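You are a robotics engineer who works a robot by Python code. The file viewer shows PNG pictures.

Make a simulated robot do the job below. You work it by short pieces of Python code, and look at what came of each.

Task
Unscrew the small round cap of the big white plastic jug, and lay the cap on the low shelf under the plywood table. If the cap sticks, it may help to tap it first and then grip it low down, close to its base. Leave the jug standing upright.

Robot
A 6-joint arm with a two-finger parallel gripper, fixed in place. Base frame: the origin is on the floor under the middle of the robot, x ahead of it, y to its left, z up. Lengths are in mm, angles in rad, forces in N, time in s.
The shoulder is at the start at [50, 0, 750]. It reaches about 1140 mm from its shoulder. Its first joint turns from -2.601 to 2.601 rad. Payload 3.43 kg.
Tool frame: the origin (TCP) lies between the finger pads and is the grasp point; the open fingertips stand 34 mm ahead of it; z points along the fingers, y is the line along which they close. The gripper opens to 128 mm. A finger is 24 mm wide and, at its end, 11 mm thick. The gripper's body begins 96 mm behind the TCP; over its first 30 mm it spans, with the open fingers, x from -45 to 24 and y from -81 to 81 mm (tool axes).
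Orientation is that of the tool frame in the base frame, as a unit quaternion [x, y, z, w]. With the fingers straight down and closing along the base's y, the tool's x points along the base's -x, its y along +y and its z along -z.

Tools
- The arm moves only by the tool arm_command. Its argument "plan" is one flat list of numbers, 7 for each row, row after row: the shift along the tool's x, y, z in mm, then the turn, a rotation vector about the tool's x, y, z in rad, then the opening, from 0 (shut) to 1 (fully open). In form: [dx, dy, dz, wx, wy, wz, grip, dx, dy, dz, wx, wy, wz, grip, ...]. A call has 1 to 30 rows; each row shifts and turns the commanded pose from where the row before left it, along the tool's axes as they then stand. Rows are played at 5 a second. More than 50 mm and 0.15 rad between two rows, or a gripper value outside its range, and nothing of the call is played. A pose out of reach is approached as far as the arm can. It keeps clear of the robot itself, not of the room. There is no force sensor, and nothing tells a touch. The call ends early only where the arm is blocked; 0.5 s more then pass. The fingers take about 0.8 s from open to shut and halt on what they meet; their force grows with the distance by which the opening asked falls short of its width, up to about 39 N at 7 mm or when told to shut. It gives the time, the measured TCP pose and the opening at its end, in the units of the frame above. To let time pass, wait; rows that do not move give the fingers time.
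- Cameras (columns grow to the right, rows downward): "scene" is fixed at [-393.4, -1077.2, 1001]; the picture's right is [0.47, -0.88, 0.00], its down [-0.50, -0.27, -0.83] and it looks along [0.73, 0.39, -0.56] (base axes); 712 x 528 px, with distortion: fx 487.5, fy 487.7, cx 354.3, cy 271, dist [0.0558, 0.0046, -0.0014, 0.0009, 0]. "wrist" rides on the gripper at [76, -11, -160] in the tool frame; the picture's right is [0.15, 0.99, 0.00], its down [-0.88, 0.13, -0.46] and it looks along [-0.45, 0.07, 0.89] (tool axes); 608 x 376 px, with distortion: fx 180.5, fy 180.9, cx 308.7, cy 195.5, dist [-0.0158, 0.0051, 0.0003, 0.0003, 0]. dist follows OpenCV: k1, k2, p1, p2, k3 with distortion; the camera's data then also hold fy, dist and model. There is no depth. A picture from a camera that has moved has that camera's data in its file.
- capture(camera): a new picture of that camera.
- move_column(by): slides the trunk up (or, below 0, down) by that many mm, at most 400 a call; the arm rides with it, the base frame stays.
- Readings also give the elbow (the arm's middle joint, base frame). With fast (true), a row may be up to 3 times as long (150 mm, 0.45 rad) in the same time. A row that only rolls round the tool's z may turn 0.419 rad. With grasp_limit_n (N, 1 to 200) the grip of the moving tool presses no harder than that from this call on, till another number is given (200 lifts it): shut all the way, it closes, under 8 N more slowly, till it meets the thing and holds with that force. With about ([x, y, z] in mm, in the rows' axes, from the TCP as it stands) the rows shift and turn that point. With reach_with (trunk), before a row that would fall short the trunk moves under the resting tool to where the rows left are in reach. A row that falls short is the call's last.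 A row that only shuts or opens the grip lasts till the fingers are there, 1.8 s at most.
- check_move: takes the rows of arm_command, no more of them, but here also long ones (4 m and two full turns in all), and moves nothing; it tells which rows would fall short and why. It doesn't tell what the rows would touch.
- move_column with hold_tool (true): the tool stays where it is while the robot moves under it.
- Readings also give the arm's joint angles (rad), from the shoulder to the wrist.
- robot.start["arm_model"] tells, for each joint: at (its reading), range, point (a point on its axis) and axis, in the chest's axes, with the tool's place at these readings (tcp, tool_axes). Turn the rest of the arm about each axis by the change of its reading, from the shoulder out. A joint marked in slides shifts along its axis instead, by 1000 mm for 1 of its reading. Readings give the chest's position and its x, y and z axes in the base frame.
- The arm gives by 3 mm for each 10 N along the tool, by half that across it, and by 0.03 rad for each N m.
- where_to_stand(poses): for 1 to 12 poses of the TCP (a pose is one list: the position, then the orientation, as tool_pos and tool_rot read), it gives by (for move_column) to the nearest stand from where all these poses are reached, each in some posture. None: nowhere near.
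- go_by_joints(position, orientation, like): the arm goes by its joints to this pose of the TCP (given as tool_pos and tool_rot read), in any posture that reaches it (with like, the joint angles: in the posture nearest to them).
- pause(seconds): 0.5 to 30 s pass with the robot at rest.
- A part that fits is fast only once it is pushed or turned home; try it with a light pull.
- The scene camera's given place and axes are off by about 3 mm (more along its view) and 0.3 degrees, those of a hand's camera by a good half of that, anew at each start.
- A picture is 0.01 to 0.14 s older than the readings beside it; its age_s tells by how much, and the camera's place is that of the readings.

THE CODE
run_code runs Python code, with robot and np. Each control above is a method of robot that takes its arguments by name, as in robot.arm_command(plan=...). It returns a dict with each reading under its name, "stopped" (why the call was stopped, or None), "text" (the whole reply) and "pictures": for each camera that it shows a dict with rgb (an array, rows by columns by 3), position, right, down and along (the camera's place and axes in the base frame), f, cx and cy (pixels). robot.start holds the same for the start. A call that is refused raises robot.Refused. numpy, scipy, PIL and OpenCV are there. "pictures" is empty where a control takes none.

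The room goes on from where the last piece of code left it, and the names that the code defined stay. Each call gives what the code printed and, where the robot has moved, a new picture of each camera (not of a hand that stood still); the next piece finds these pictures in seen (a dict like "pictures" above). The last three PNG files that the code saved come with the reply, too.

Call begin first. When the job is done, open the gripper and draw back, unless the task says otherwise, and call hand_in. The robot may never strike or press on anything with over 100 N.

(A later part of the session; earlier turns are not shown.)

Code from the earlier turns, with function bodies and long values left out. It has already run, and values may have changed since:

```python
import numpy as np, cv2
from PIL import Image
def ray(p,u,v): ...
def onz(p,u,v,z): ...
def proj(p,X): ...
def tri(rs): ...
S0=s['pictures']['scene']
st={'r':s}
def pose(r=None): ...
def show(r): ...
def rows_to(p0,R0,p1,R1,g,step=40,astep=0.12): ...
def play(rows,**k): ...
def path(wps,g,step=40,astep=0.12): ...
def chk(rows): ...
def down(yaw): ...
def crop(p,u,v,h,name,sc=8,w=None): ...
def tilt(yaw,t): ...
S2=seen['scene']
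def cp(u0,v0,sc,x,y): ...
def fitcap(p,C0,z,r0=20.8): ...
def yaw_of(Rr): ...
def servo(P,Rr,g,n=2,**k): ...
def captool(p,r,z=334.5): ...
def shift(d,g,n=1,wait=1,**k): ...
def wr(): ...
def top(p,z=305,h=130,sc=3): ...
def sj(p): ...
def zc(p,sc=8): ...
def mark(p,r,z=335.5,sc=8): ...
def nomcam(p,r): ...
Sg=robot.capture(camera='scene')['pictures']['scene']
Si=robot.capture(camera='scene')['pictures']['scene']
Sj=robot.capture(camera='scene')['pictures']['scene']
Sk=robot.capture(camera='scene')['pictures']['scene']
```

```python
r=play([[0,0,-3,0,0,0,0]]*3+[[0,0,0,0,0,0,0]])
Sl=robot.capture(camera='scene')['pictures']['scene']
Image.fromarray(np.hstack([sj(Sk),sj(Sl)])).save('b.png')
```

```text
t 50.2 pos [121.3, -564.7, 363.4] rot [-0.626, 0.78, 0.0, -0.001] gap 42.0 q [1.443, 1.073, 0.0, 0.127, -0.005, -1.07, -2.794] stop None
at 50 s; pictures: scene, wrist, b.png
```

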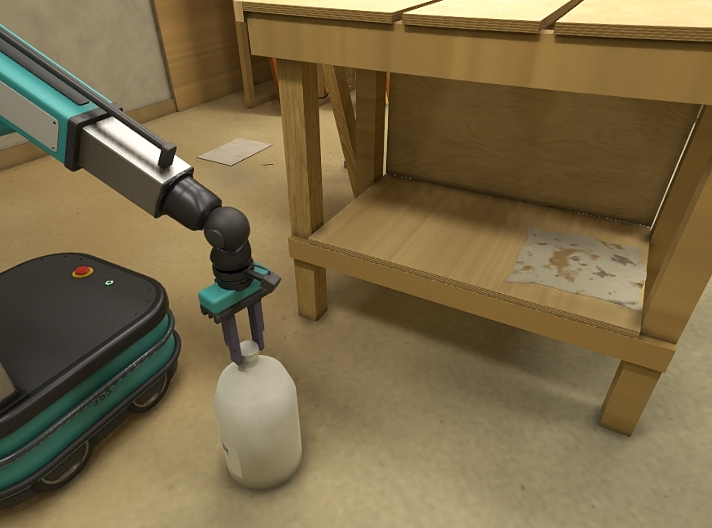

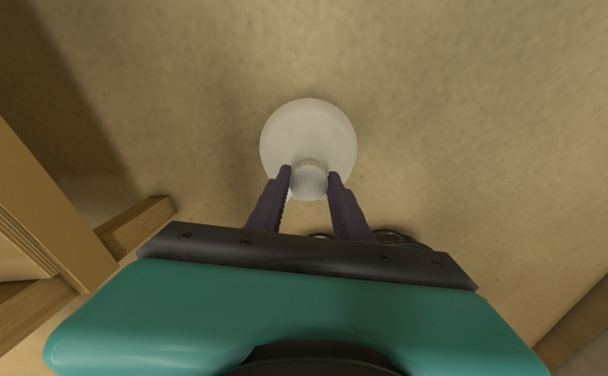

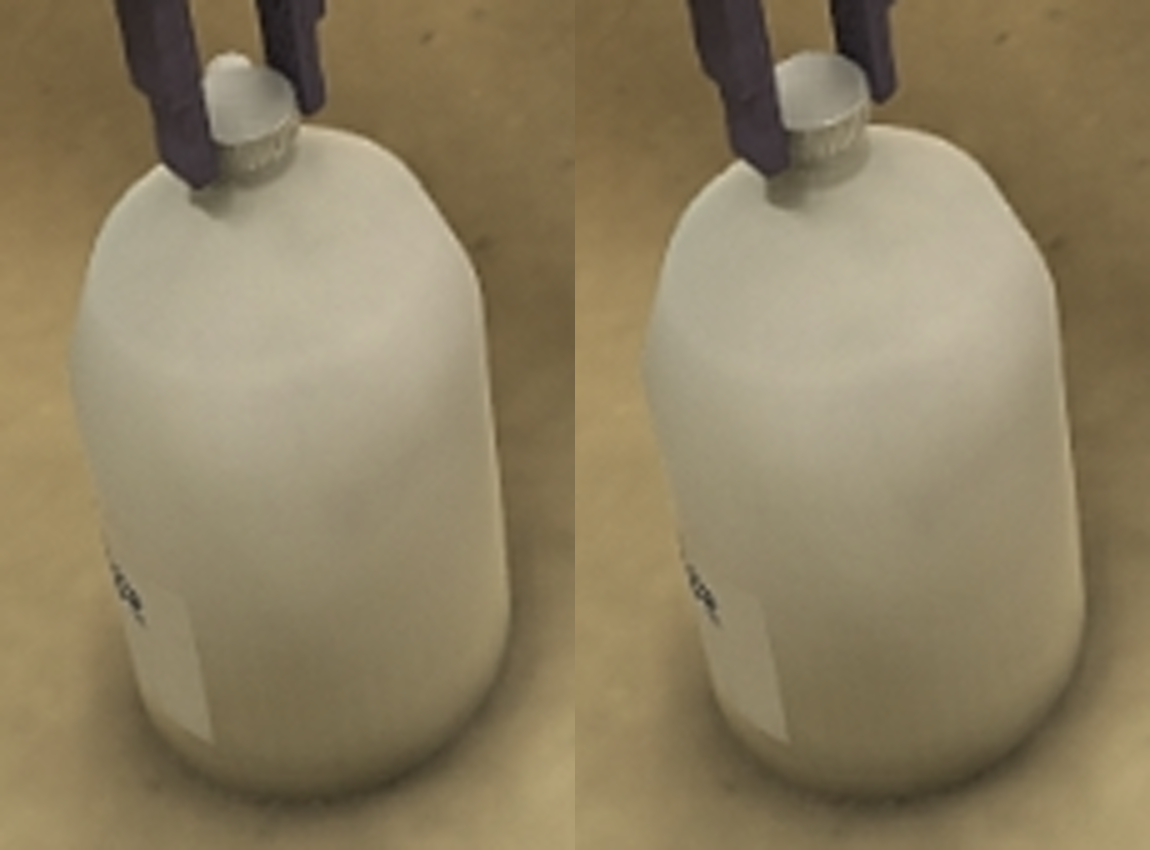

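```python
r=play([[0,0,-4,0,0,0,0]]*4+[[0,0,0,0,0,0,0]])
Sm=robot.capture(camera='scene')['pictures']['scene']
Image.fromarray(np.hstack([sj(Sl),sj(Sm)])).save('b.png')
```

```text
t 51.4 pos [120.9, -564.4, 377.9] rot [-0.626, 0.78, 0.0, -0.001] gap 41.5 q [1.443, 1.094, 0.0, 0.12, -0.005, -1.091, -2.794] stop None
at 51 s; pictures: scene, wrist, b.png
```

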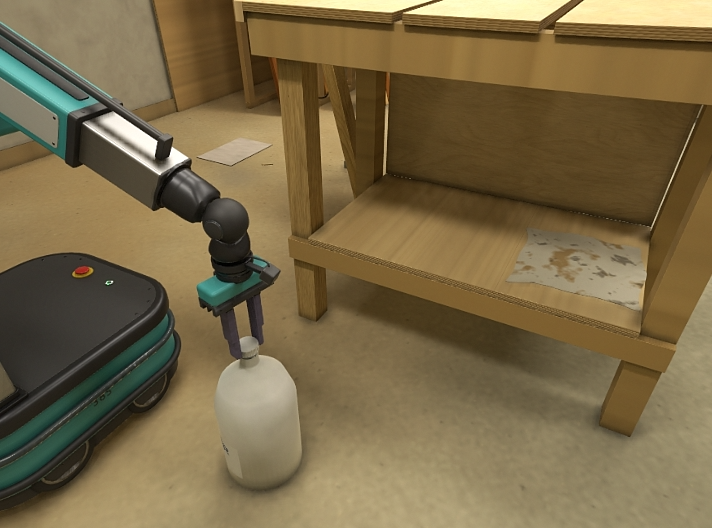

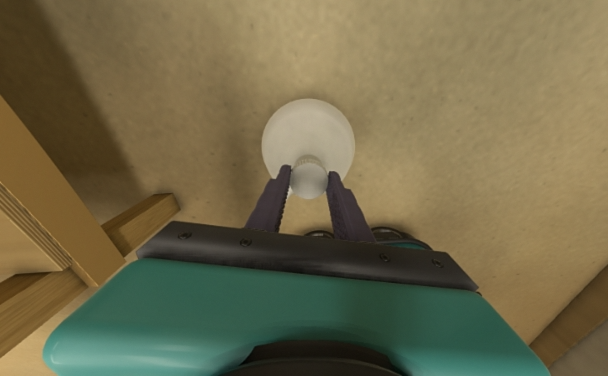

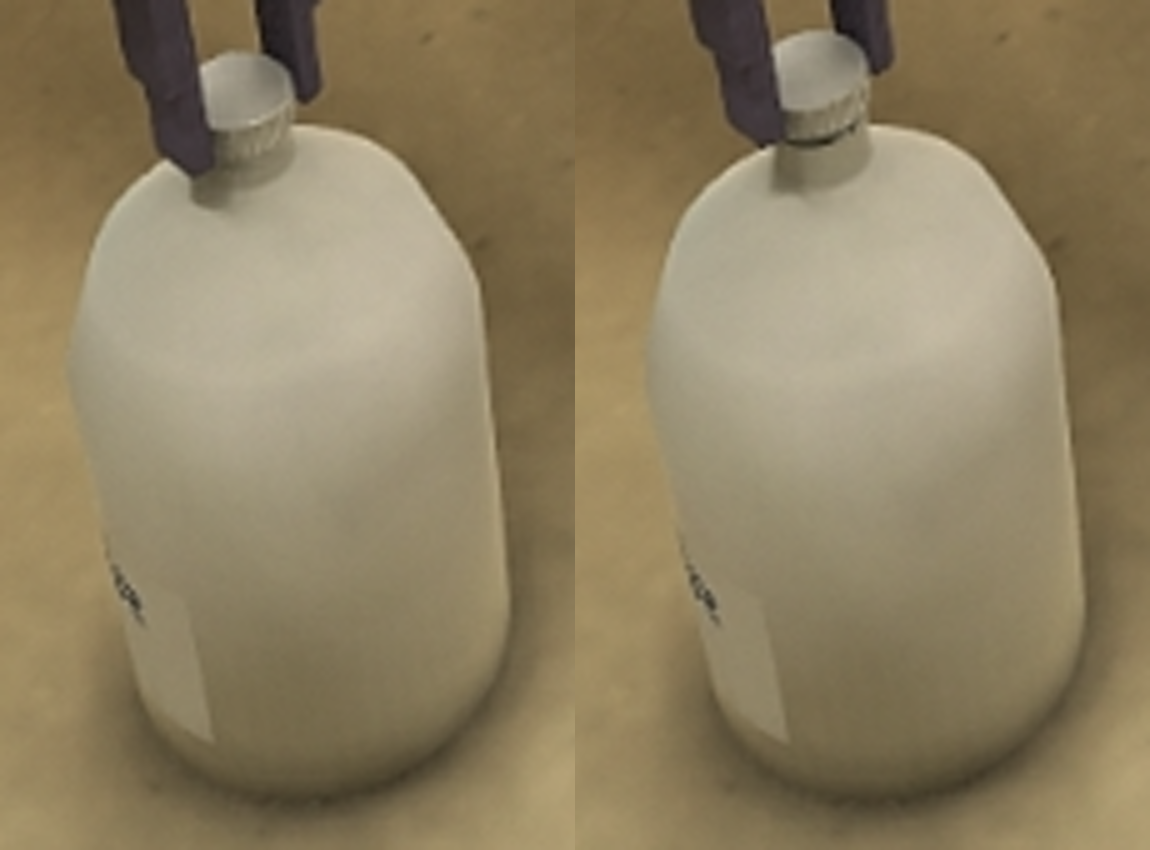

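```python
r=play([[0,0,-20,0,0,0,0]]*4)
r=play([[0,0,0,0,0,0.2,0]]*8+[[0,0,0,0,0,0,0]])
def onx(p,u,v,x):
    o,d=ray(p,u,v); return o+d*(x-o[0])/d[0]
for n,uv in dict(shelfL=(308,239),shelfR=(640,332),railTL=(289,237),railBL=(290,256),railTR=(675,345),apronBL=(251,54),apronBR=(700,104),apronM=(450,77),topL=(243,2),topM=(540,32),legTopL=(277,59),legTopR=(317,63)).items():
    print(n,[onx(S0,*uv,x) for x in (570,592)])
W3=nomcam(wr(),r)
Image.fromarray(W3['rgb']).resize((1824,1128),Image.BICUBIC).save('a.png')
crop(S0,320,250,50,'b.png',10)
```

```text
t 52.6 pos [121.7, -564.3, 460.1] rot [-0.626, 0.78, 0.0, -0.002] gap 41.5 q [1.442, 1.213, 0.0, 0.087, -0.003, -1.21, -2.794] stop None
t 54.6 pos [121.3, -565.9, 458.9] rot [0.123, 0.992, -0.002, 0.0] gap 41.5 q [1.445, 1.213, 0.0, 0.087, -0.002, -1.211, -1.197] stop None
shelfL [array([ 570.   , -414.634,  312.583]), array([ 592.   , -399.504,  296.863])]
shelfR [array([  570.   , -1229.487,   316.135]), array([  592.   , -1232.964,   300.495])]
railTL [array([ 570.   , -350.329,  301.046]), array([ 592.   , -333.73 ,  285.062])]
railBL [array([ 570.   , -347.883,  236.623]), array([ 592.   , -331.229,  219.168])]
railTR [array([  570.   , -1292.741,   308.567]), array([  592.   , -1297.663,   292.755])]
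apronBL [array([ 570.   , -289.611,  769.807]), array([ 592.   , -271.626,  764.528])]
apronBR [array([  570.   , -1175.663,   768.894]), array([  592.   , -1177.911,   763.594])]
apronM [array([ 570.   , -768.786,  772.268]), array([ 592.   , -761.744,  767.045])]
topL [array([ 570.   , -284.573,  871.852]), array([ 592.   , -266.473,  868.903])]
topM [array([ 570.   , -916.341,  857.503]), array([ 592.   , -912.668,  854.226])]
legTopL [array([ 570.   , -361.988,  766.514]), array([ 592.   , -345.656,  761.159])]
legTopR [array([ 570.   , -467.831,  768.88 ]), array([ 592.   , -453.916,  763.579])]
b.png origin 270 200 sc 10
at 55 s; pictures: scene, wrist, a.png, b.png
```

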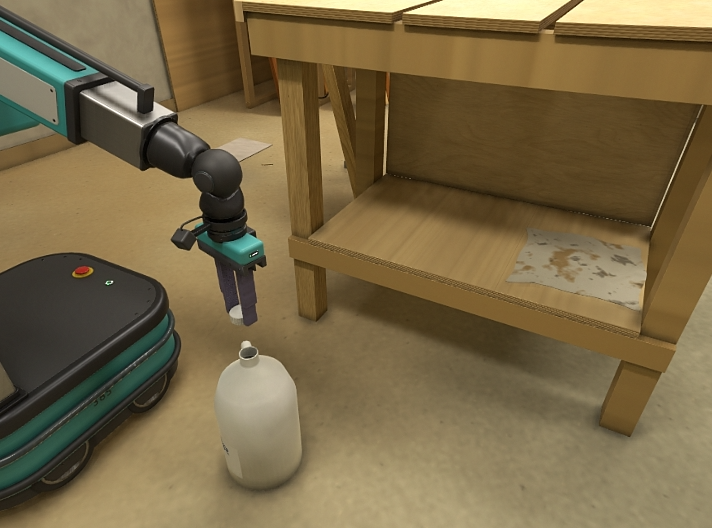

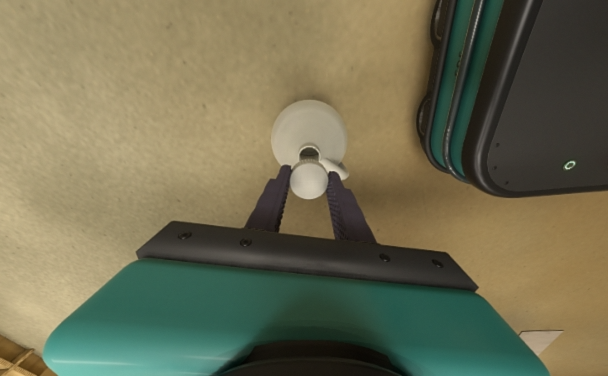

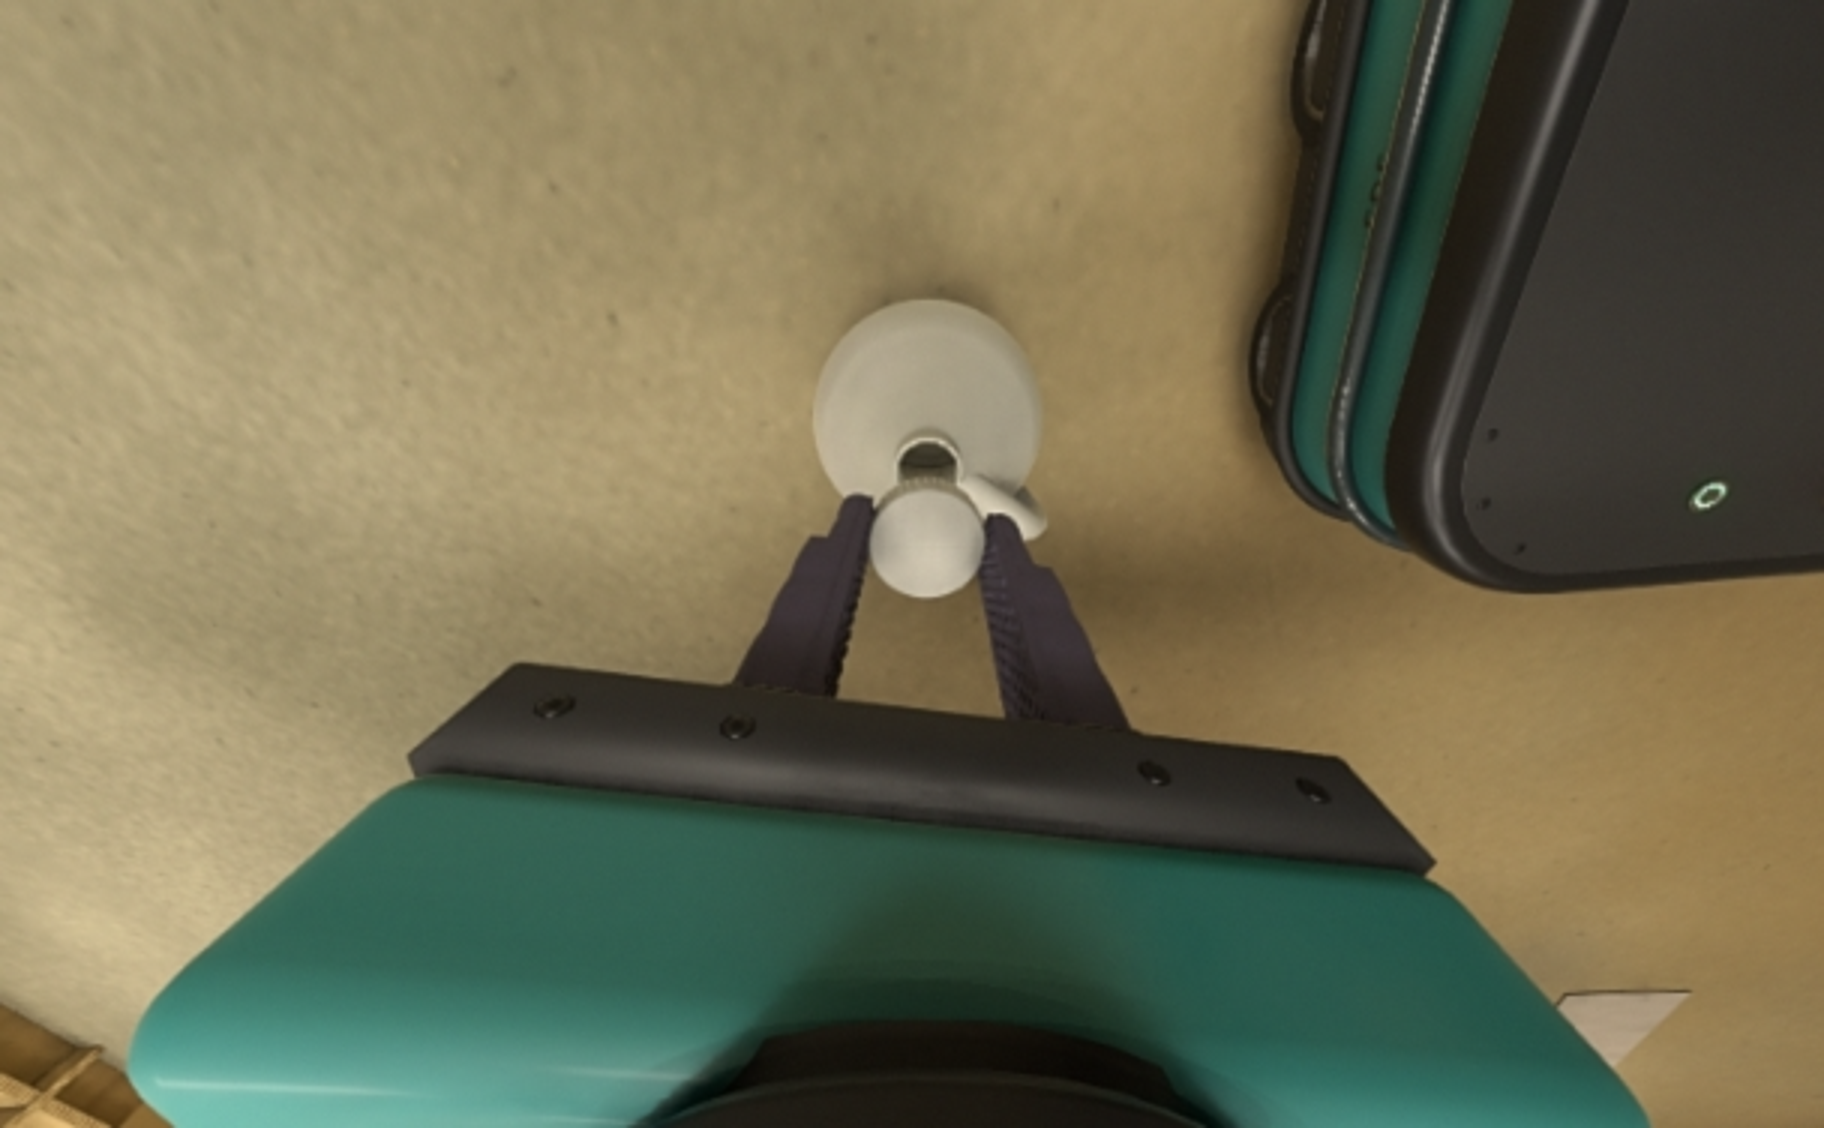

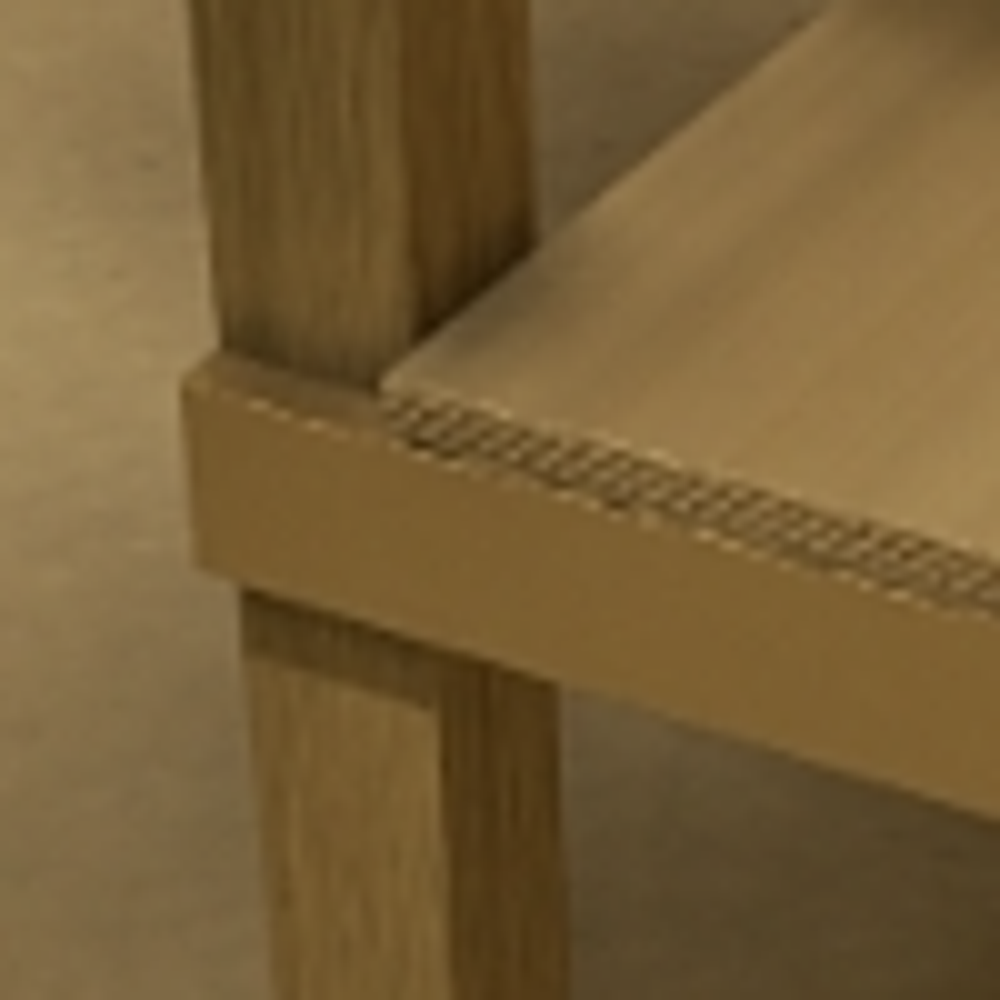

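```python
rows=path([((260,-590,455),down(-0.1)),((400,-620,420),down(0))],0,step=35);c=chk(rows)
r=play(rows)
r=robot.move_column(by=-310,hold_tool=True);st['r']=r;print(r['text'])
```

```text
every row is in reach
t 57.1 pos [403.7, -619.1, 418.4] rot [-0.001, 1.0, -0.001, 0.001] gap 41.5 q [1.052, 1.23, 0.0, 0.237, 0.0, -1.23, -1.056] stop None
t: 62.2
tool_pos: [402.3, -620.1, 419.7]
tool_rot: [-0.001, 1.0, -0.001, 0.001]
finger_gap: 41.5
joint angles: [1.054, 1.651, 0.0, 0.195, 0.0, -1.651, -1.058]
elbow: [354.1, -533.2, 657.0]
trunk travel left (down, up): [-85.0, 625.0]
chest position: [-0.7, -0.6, 608.6]
chest axes: [[1.0, 0.0, 0.0001], [0.0, 1.0, 0.0], [-0.0001, 0.0, 1.0]]
at 62 s; pictures: scene, wrist
```

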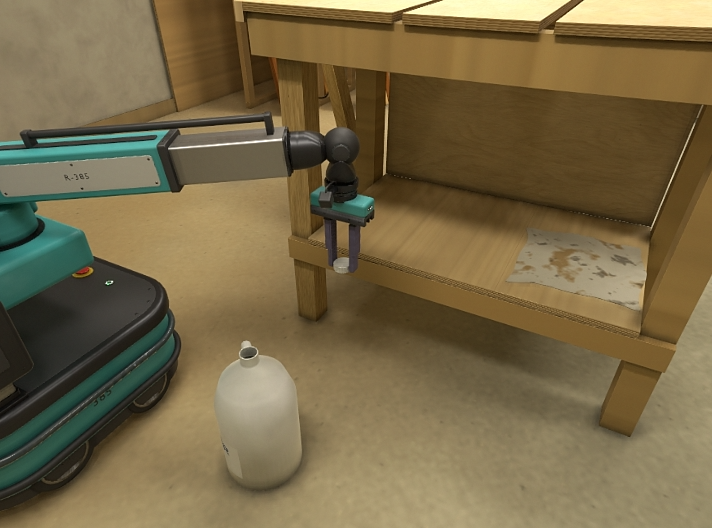

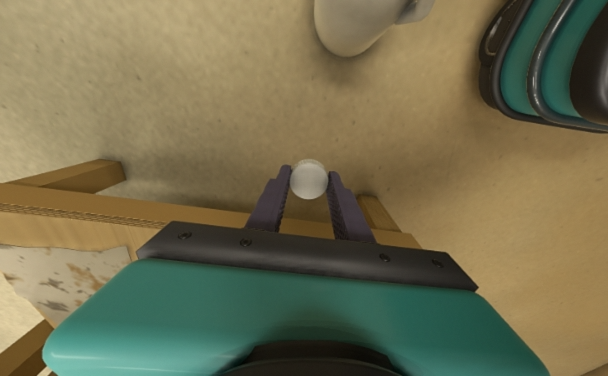

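```python
S4=seen['scene'];W4=nomcam(seen['wrist'],st['r'])
a=np.array([402.3-50,-620.1,0]);a/=np.linalg.norm(a);n=np.array([-a[1],a[0],0]);o0=np.array([50,0,0.])
for nm,uv in dict(post=(269,113),wristtop=(342,127),wristc=(342,145),boxend=(288,128),boxlow=(288,178)).items():
    o,d=ray(S4,*uv);X=o+d*((o0-o)@n)/(d@n);print(nm,(X-o0)@a,X[2])
for z in (300,315,330):
    print(z,[onz(W4,*uv,z) for uv in [(30,212),(100,221),(140,226)]],[onz(S4,*uv,z) for uv in [(308,239),(640,332)]])
crop(W4,90,215,45,'a.png',8,90)
rows=path([((520,-650,390),down(0)),((655,-650,390),down(0)),((655,-650,345),down(0))],0,step=30);c=chk(rows)
```

```text
post 581.6847000025803 728.7705992924803
wristtop 716.1572467023237 702.3462982200758
wristc 715.651886160321 667.6696970476679
boxend 614.4096881596677 701.0182805155625
boxlow 606.4106908817994 600.7453554820778
300 [array([  578.668, -1115.219,   300.   ]), array([ 581.354, -995.967,  300.   ]), array([ 582.066, -922.904,  300.   ])] [array([ 587.609, -402.523,  300.   ]), array([  592.697, -1233.074,   300.   ])]
315 [array([  565.088, -1089.189,   315.   ]), array([ 567.629, -976.346,  315.   ]), array([ 568.303, -907.211,  315.   ])] [array([ 566.618, -416.96 ,  315.   ]), array([  571.596, -1229.739,   315.   ])]
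330 [array([  551.507, -1063.158,   330.   ]), array([ 553.904, -956.726,  330.   ]), array([ 554.539, -891.517,  330.   ])] [array([ 545.626, -431.397,  330.   ]), array([  550.496, -1226.404,   330.   ])]
a.png origin 0 170 sc 8
every row is in reach
at 62 s; pictures: scene, wrist, a.png
```

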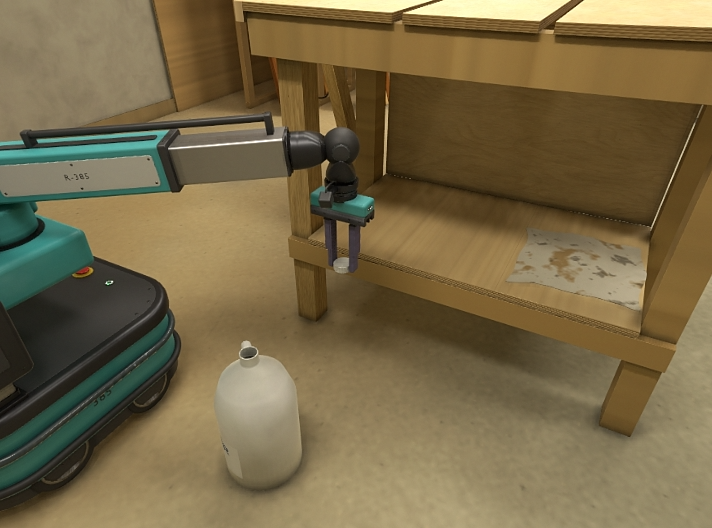

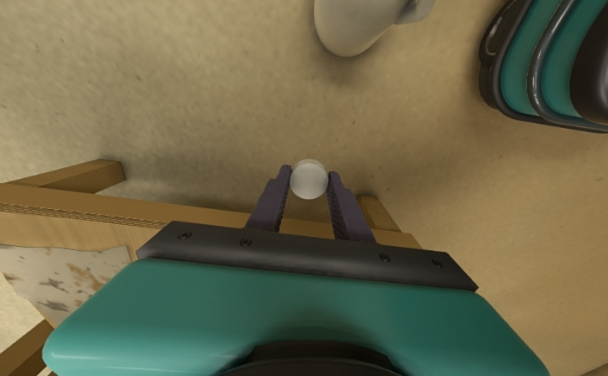

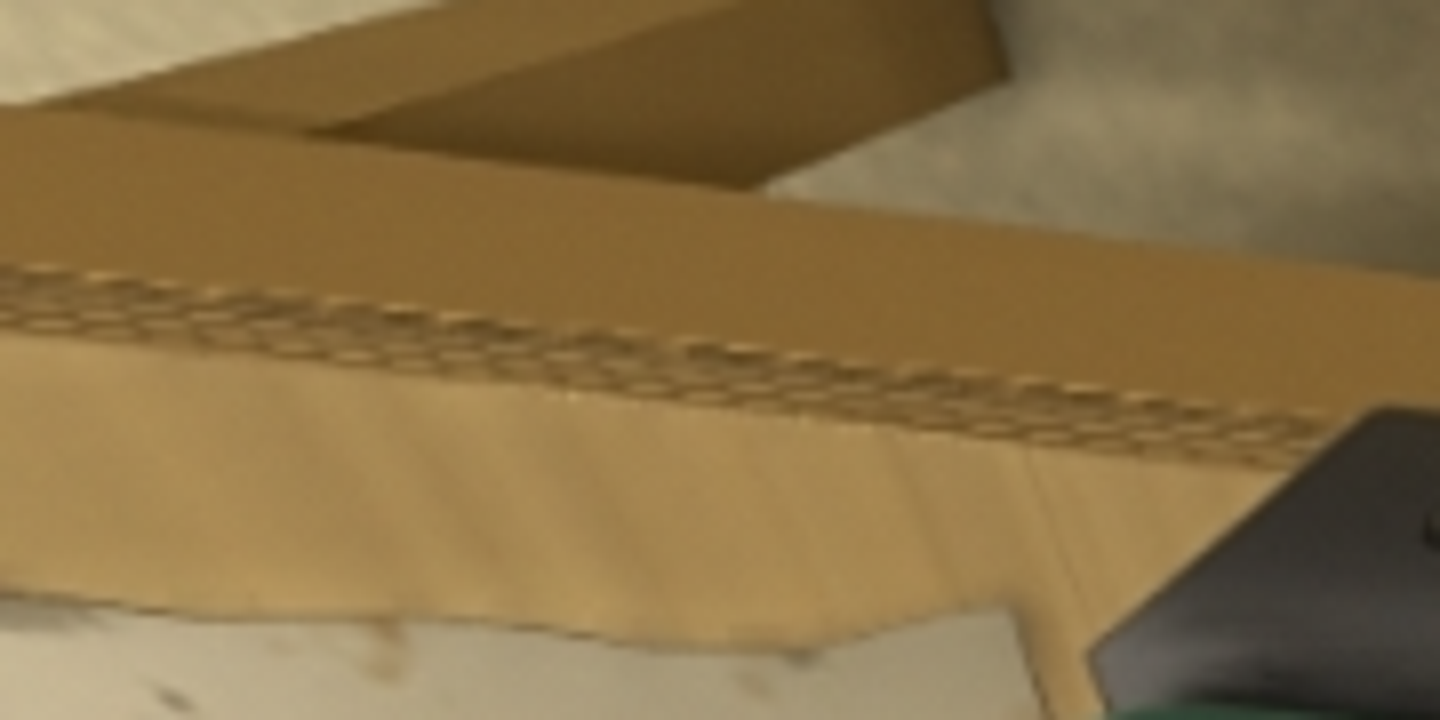

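```python
r=play(path([((490,-650,392),down(0)),((575,-650,390),down(0))],0,step=25))
```

```text
t 64.3 pos [576.2, -650.2, 388.6] rot [-0.001, 1.0, -0.001, 0.001] gap 41.5 q [0.89, 1.602, 0.0, 0.316, 0.0, -1.602, -0.894] stop None
at 64 s; pictures: scene, wrist
```

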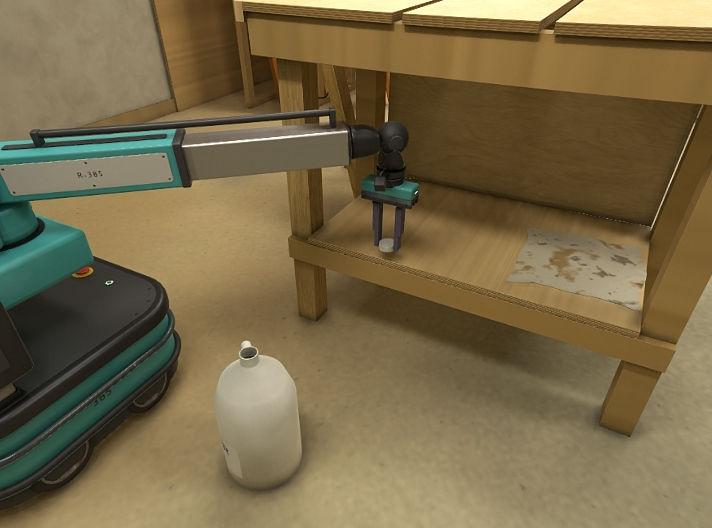

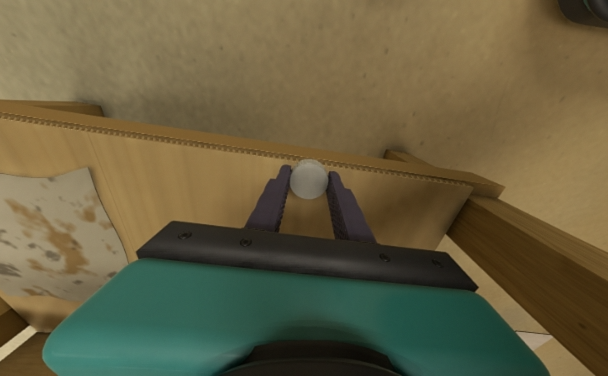

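```python
W5=nomcam(seen['wrist'],st['r'])
print(tri([ray(W5,473,187),ray(S0,308,239)]))
print(tri([ray(W5,90,167),ray(S0,506,281),ray(W4,126.5,245.5)]))
r=play(path([((655,-650,385),down(0))],0,step=20))
```

```text
(array([ 570.374, -413.709,  313.134]), [np.float64(1.0526652083684167), np.float64(1.05266520836839)])
(array([ 619.92 , -944.703,  316.692]), [np.float64(1.1491948971324035), np.float64(1.1714349683705128), np.float64(0.18293573254372048)])
t 65.6 pos [652.9, -650.1, 384.8] rot [0.004, 1.0, 0.0, -0.001] gap 41.5 q [0.822, 1.595, 0.0, 0.367, -0.002, -1.599, -0.815] stop None
at 66 s; pictures: scene, wrist
```

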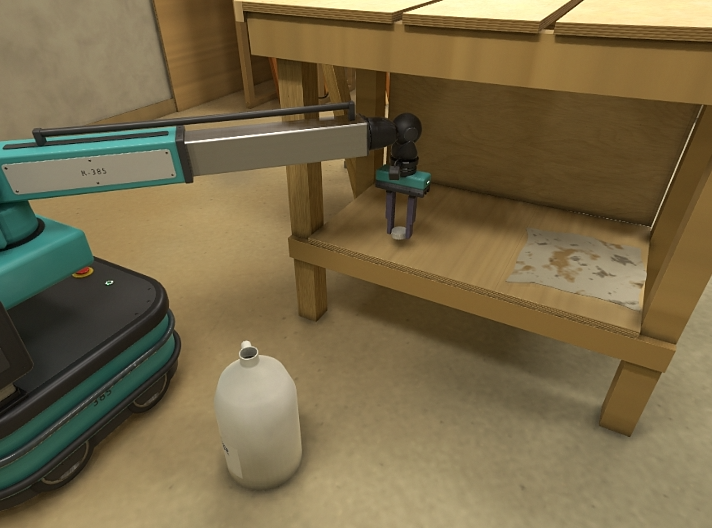

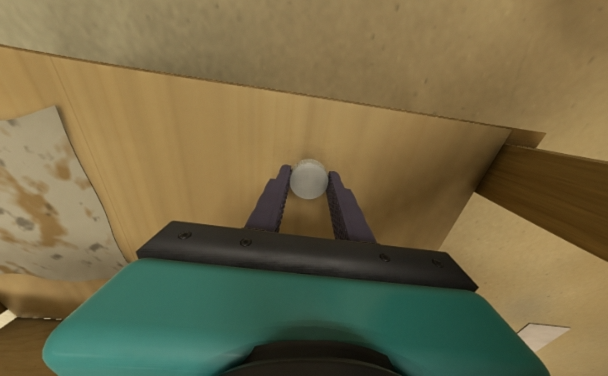

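```python
z=pose()[0][2]
r=shift([0,0,356-z],0,n=3);zc_=356
for i in range(7):
    r=shift([0,0,-2],0);zc_-=2
    print(zc_, r['tool_pos'][2]-zc_)
    if r['tool_pos'][2]-zc_>2.6: break
crop(robot.capture(camera='scene')['pictures']['scene'],400,238,30,'a.png',14)
```

```text
t 66.7 pos [654.1, -648.7, 356.5] rot [0.004, 1.0, 0.0, -0.001] gap 41.5 q [0.822, 1.564, 0.0, 0.367, -0.002, -1.566, -0.815] stop None
t 67.2 pos [654.1, -648.7, 356.4] rot [0.004, 1.0, 0.001, -0.001] gap 41.5 q [0.822, 1.564, 0.0, 0.367, 0.0, -1.566, -0.815] stop None
354 2.3999999999999773
t 67.7 pos [653.9, -648.8, 356.3] rot [0.002, 1.0, 0.002, 0.0] gap 41.5 q [0.822, 1.562, 0.0, 0.367, 0.003, -1.566, -0.817] stop None
352 4.300000000000011
a.png origin 370 208 sc 14
at 68 s; pictures: scene, wrist, a.png
```

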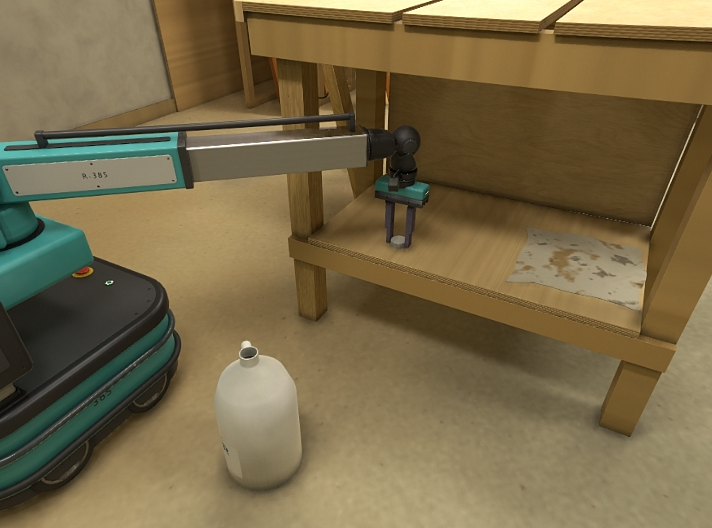

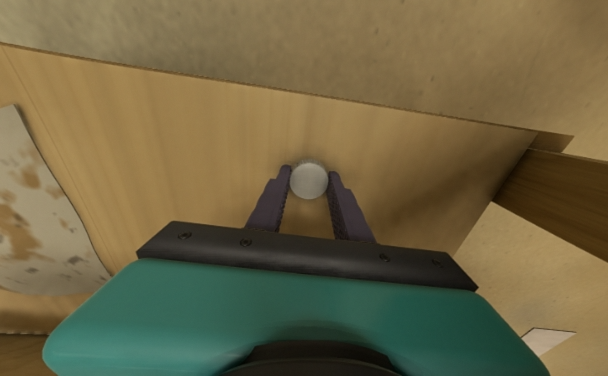

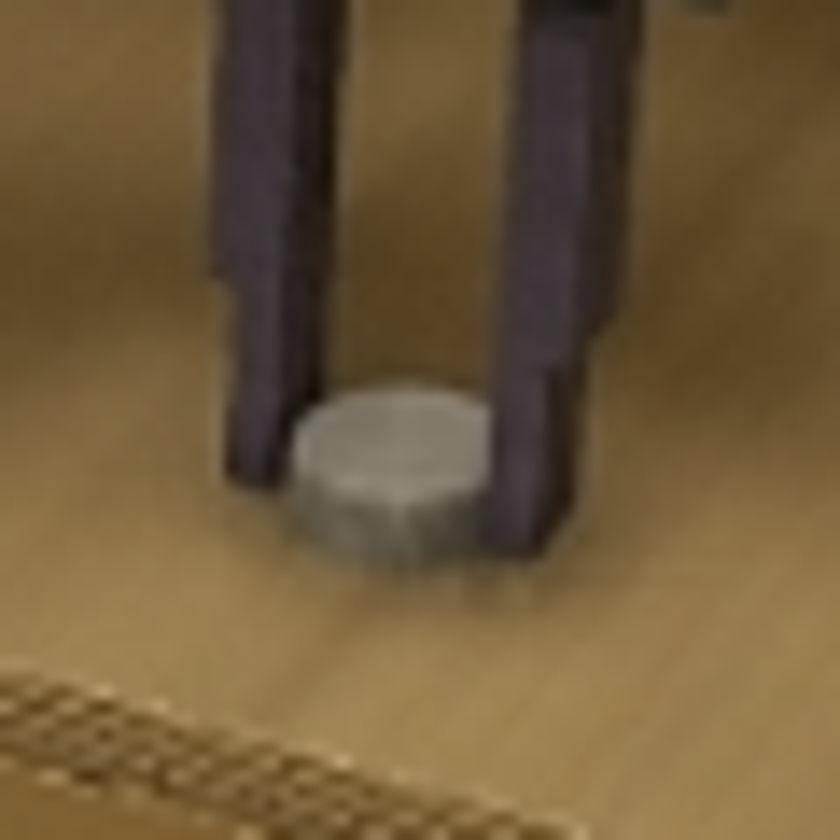

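```python
W6=nomcam(seen['wrist'],st['r'])
crop(W6,535,140,25,'b.png',14,45)
for i in range(2):
    r=shift([0,0,-2],0);zc_-=2
    print(zc_, r['tool_pos'][2]-zc_)
crop(robot.capture(camera='scene')['pictures']['scene'],400,238,30,'a.png',14)
print(tri([ray(W5,90,167),ray(W4,126.5,245.5),ray(W6,16,104)]))
```

```text
b.png origin 490 115 sc 14
t 68.2 pos [653.9, -648.9, 356.3] rot [0.003, 1.0, 0.002, 0.0] gap 41.5 q [0.824, 1.562, 0.0, 0.368, 0.003, -1.567, -0.817] stop None
350 6.300000000000011
t 68.7 pos [653.9, -649.0, 356.2] rot [0.004, 1.0, 0.003, -0.001] gap 41.5 q [0.824, 1.562, 0.0, 0.368, 0.005, -1.567, -0.817] stop None
348 8.199999999999989
a.png origin 370 208 sc 14
(array([ 619.261, -943.967,  316.648]), [np.float64(0.5185081971617373), np.float64(0.5856450408842138), np.float64(0.07967532088907786)])
at 69 s; pictures: scene, wrist, b.png, a.png
```

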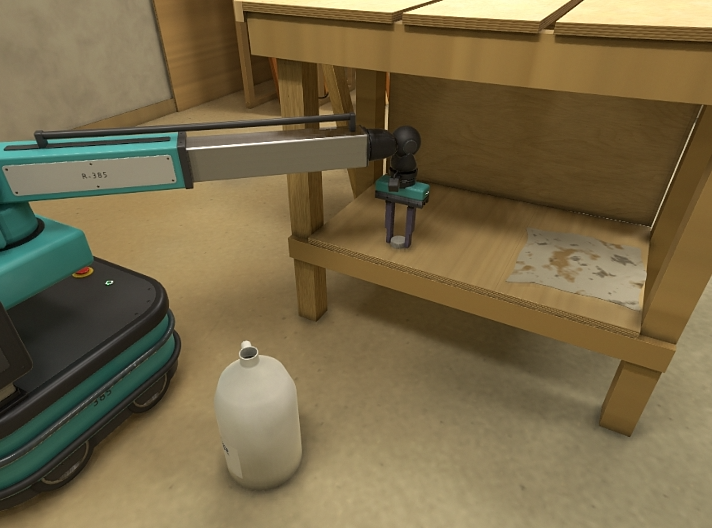

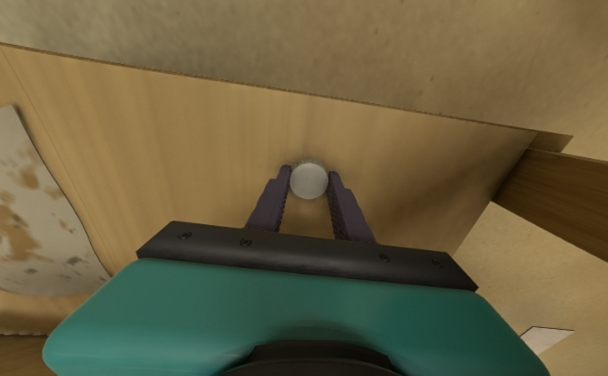

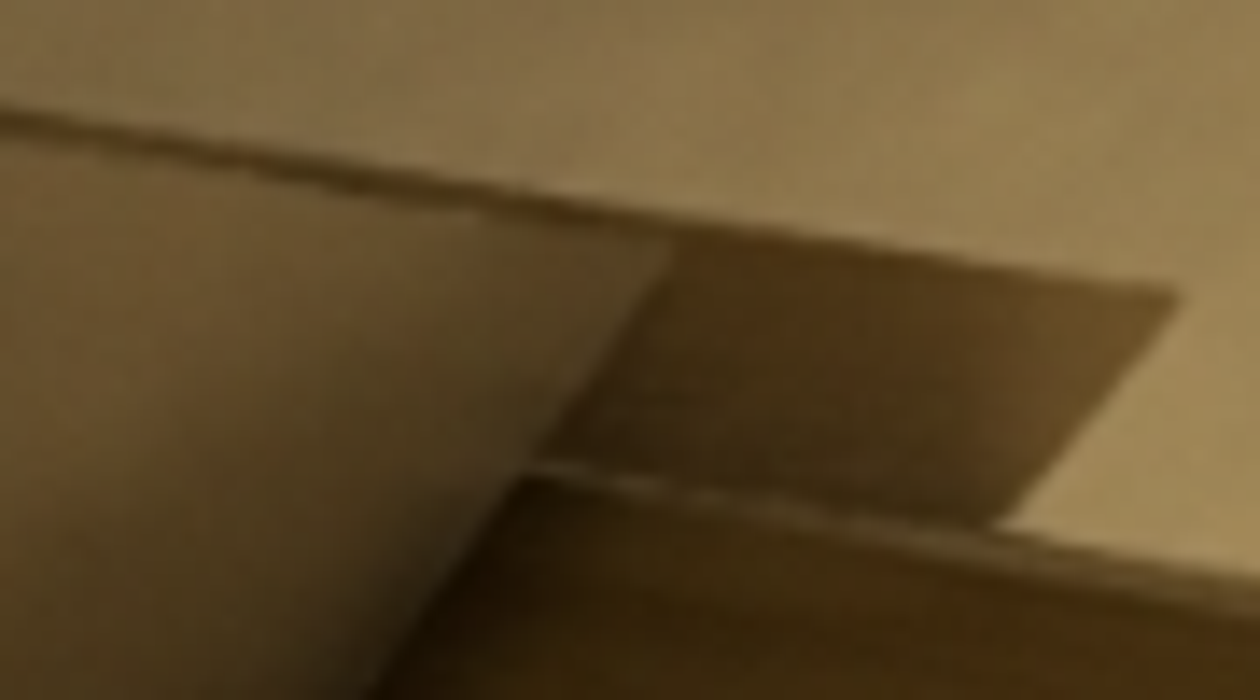

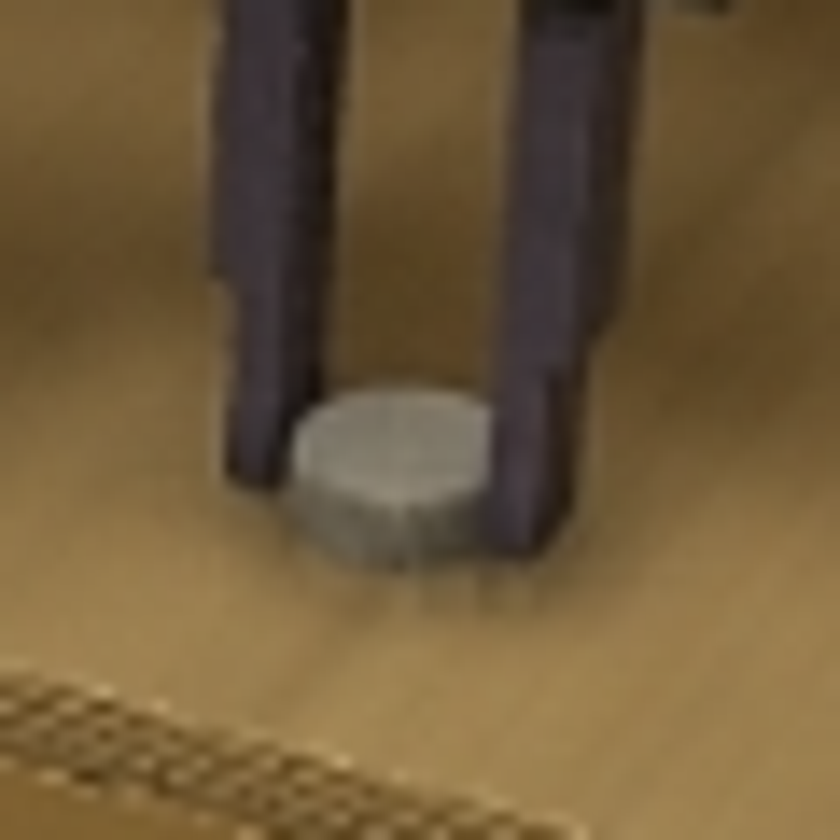

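```python
r=shift([0,0,7],0,n=2)
S6=robot.capture(camera='scene')['pictures']['scene']
uv=cp(370,208,14,402,446)
print('cap top by scene ray at x=654:',onx(S6,*uv,654))
P,Rr=pose();print('expected px of cap top',(proj(S6,P+Rr.apply([0,0,16.5]))[0]+.5-[370,208])*14)
print('earlier at jug',(proj(S2,[120.4,-564.3,336])[0]+.5-[223,330])*20,'seen',(490,452))
W6=nomcam(wr(),r)
print('shelf corner', tri([ray(W6,*cp(490,115,14,680,238)),ray(S0,*cp(270,200,10,381,383))]))
```

```text
t 69.5 pos [652.9, -648.8, 356.9] rot [0.003, 1.0, 0.002, 0.001] gap 41.5 q [0.822, 1.564, 0.0, 0.367, 0.002, -1.566, -0.817] stop None
cap top by scene ray at x=654: [ 654.    -648.156  333.055]
expected px of cap top [404.535 415.983]
earlier at jug [485.174 437.626] seen (490, 452)
shelf corner (array([ 568.55 , -414.459,  317.292]), [np.float64(0.17203856401538753), np.float64(0.1720385640154827)])
at 69 s; pictures: scene, wrist
```

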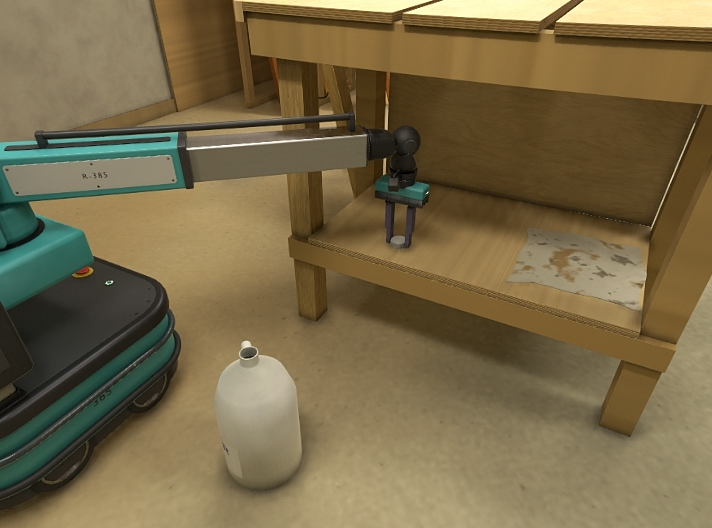

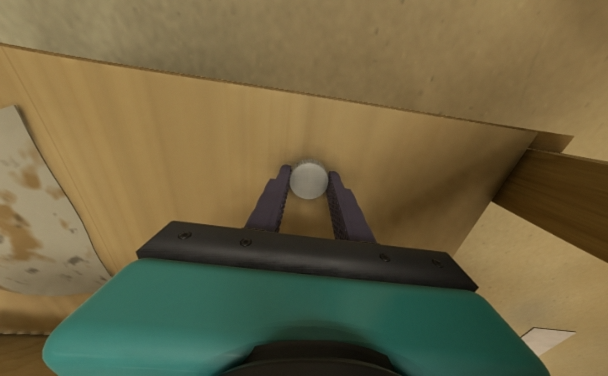

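```python
r=play([[0,0,0,0,0,0,0.37],[0,0,-1,0,0,0,0.45],[0,0,0,0,0,0,0.6],[0,0,0,0,0,0,0.6]])
r=shift([0,0,45],0.6,n=3)
crop(robot.capture(camera='scene')['pictures']['scene'],400,238,30,'a.png',14)
```

```text
t 71.4 pos [652.4, -648.9, 357.3] rot [0.003, 1.0, 0.001, 0.001] gap 76.4 q [0.824, 1.564, 0.0, 0.367, 0.002, -1.566, -0.817] stop None
t 72.4 pos [650.4, -649.6, 400.6] rot [0.003, 1.0, 0.001, 0.001] gap 76.4 q [0.824, 1.613, 0.0, 0.367, 0.002, -1.616, -0.819] stop None
a.png origin 370 208 sc 14
at 72 s; pictures: scene, wrist, a.png
```

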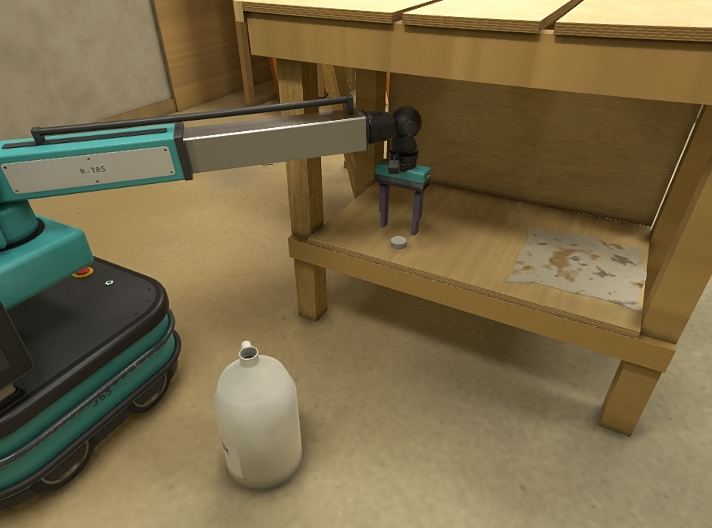

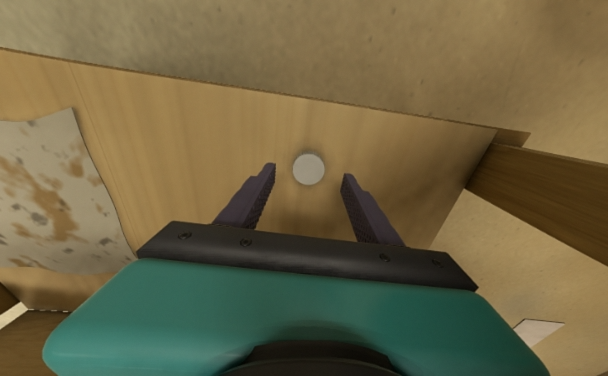

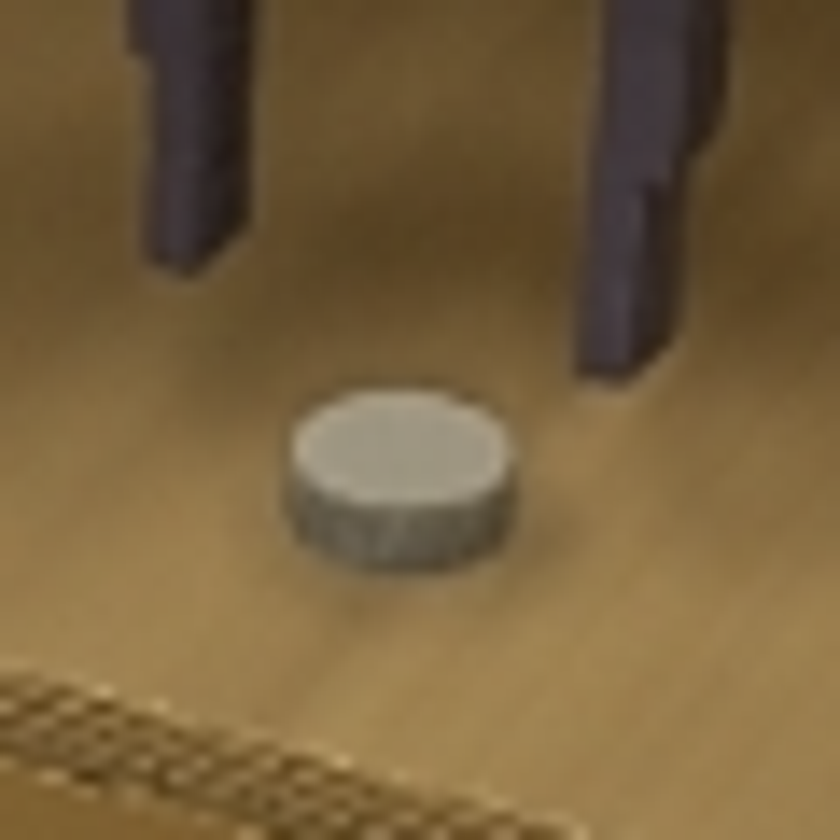

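```python
rows=path([((540,-630,400),down(0)),((400,-560,405),down(0))],0.6,step=30)
r=play(rows)
r=play(path([((380,-520,480),down(0))],1,step=30)+[[0,0,0,0,0,0,1]]*2)
r=robot.pause(seconds=2)
Sf=robot.capture(camera='scene')['pictures']['scene']
Image.fromarray(np.hstack([sj(S0),sj(Sf)])).save('b.png')
print('handle start',onz(S0,*cp(223,330,20,500,225),305),'now',onz(Sf,245.5,341.5,305))
```

```text
t 74.9 pos [402.5, -560.1, 406.7] rot [-0.003, 1.0, 0.001, 0.0] gap 76.4 q [1.009, 1.639, 0.0, 0.145, 0.002, -1.639, -1.012] stop None
t 76.0 pos [378.7, -521.9, 481.5] rot [0.001, 1.0, 0.001, -0.002] gap 128.0 q [1.005, 1.759, 0.0, 0.11, -0.005, -1.763, -1.004] stop None
handle start [ 170.138 -521.704  305.   ] now [ 166.376 -519.49   305.   ]
at 78 s; pictures: scene, wrist, b.png
```

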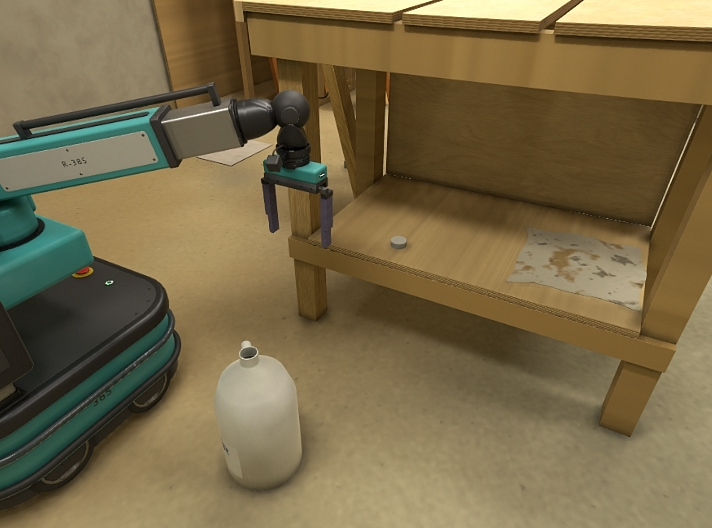

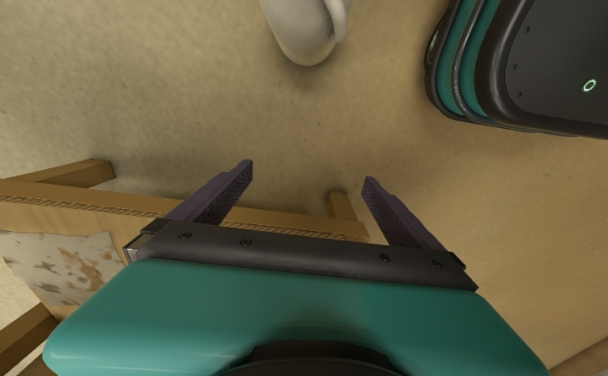

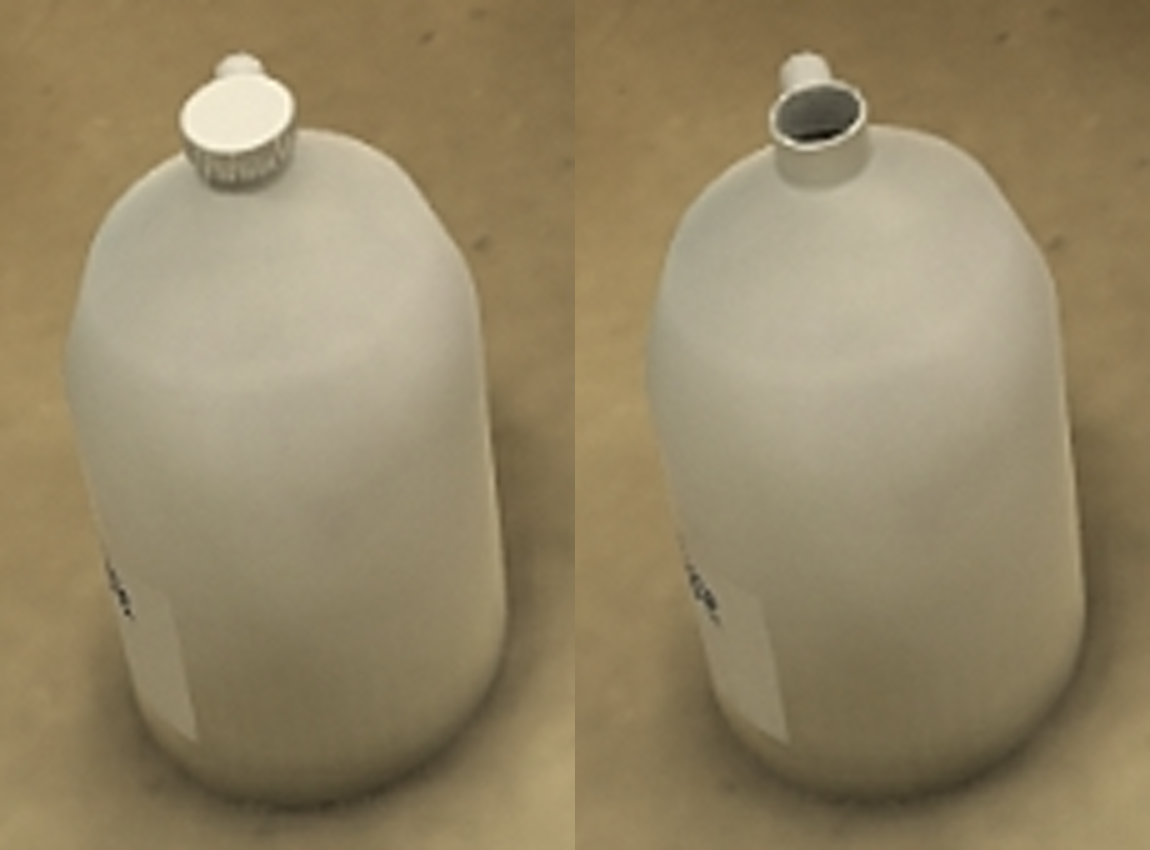

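Request:
hand_in()

```text
Handed in.
```

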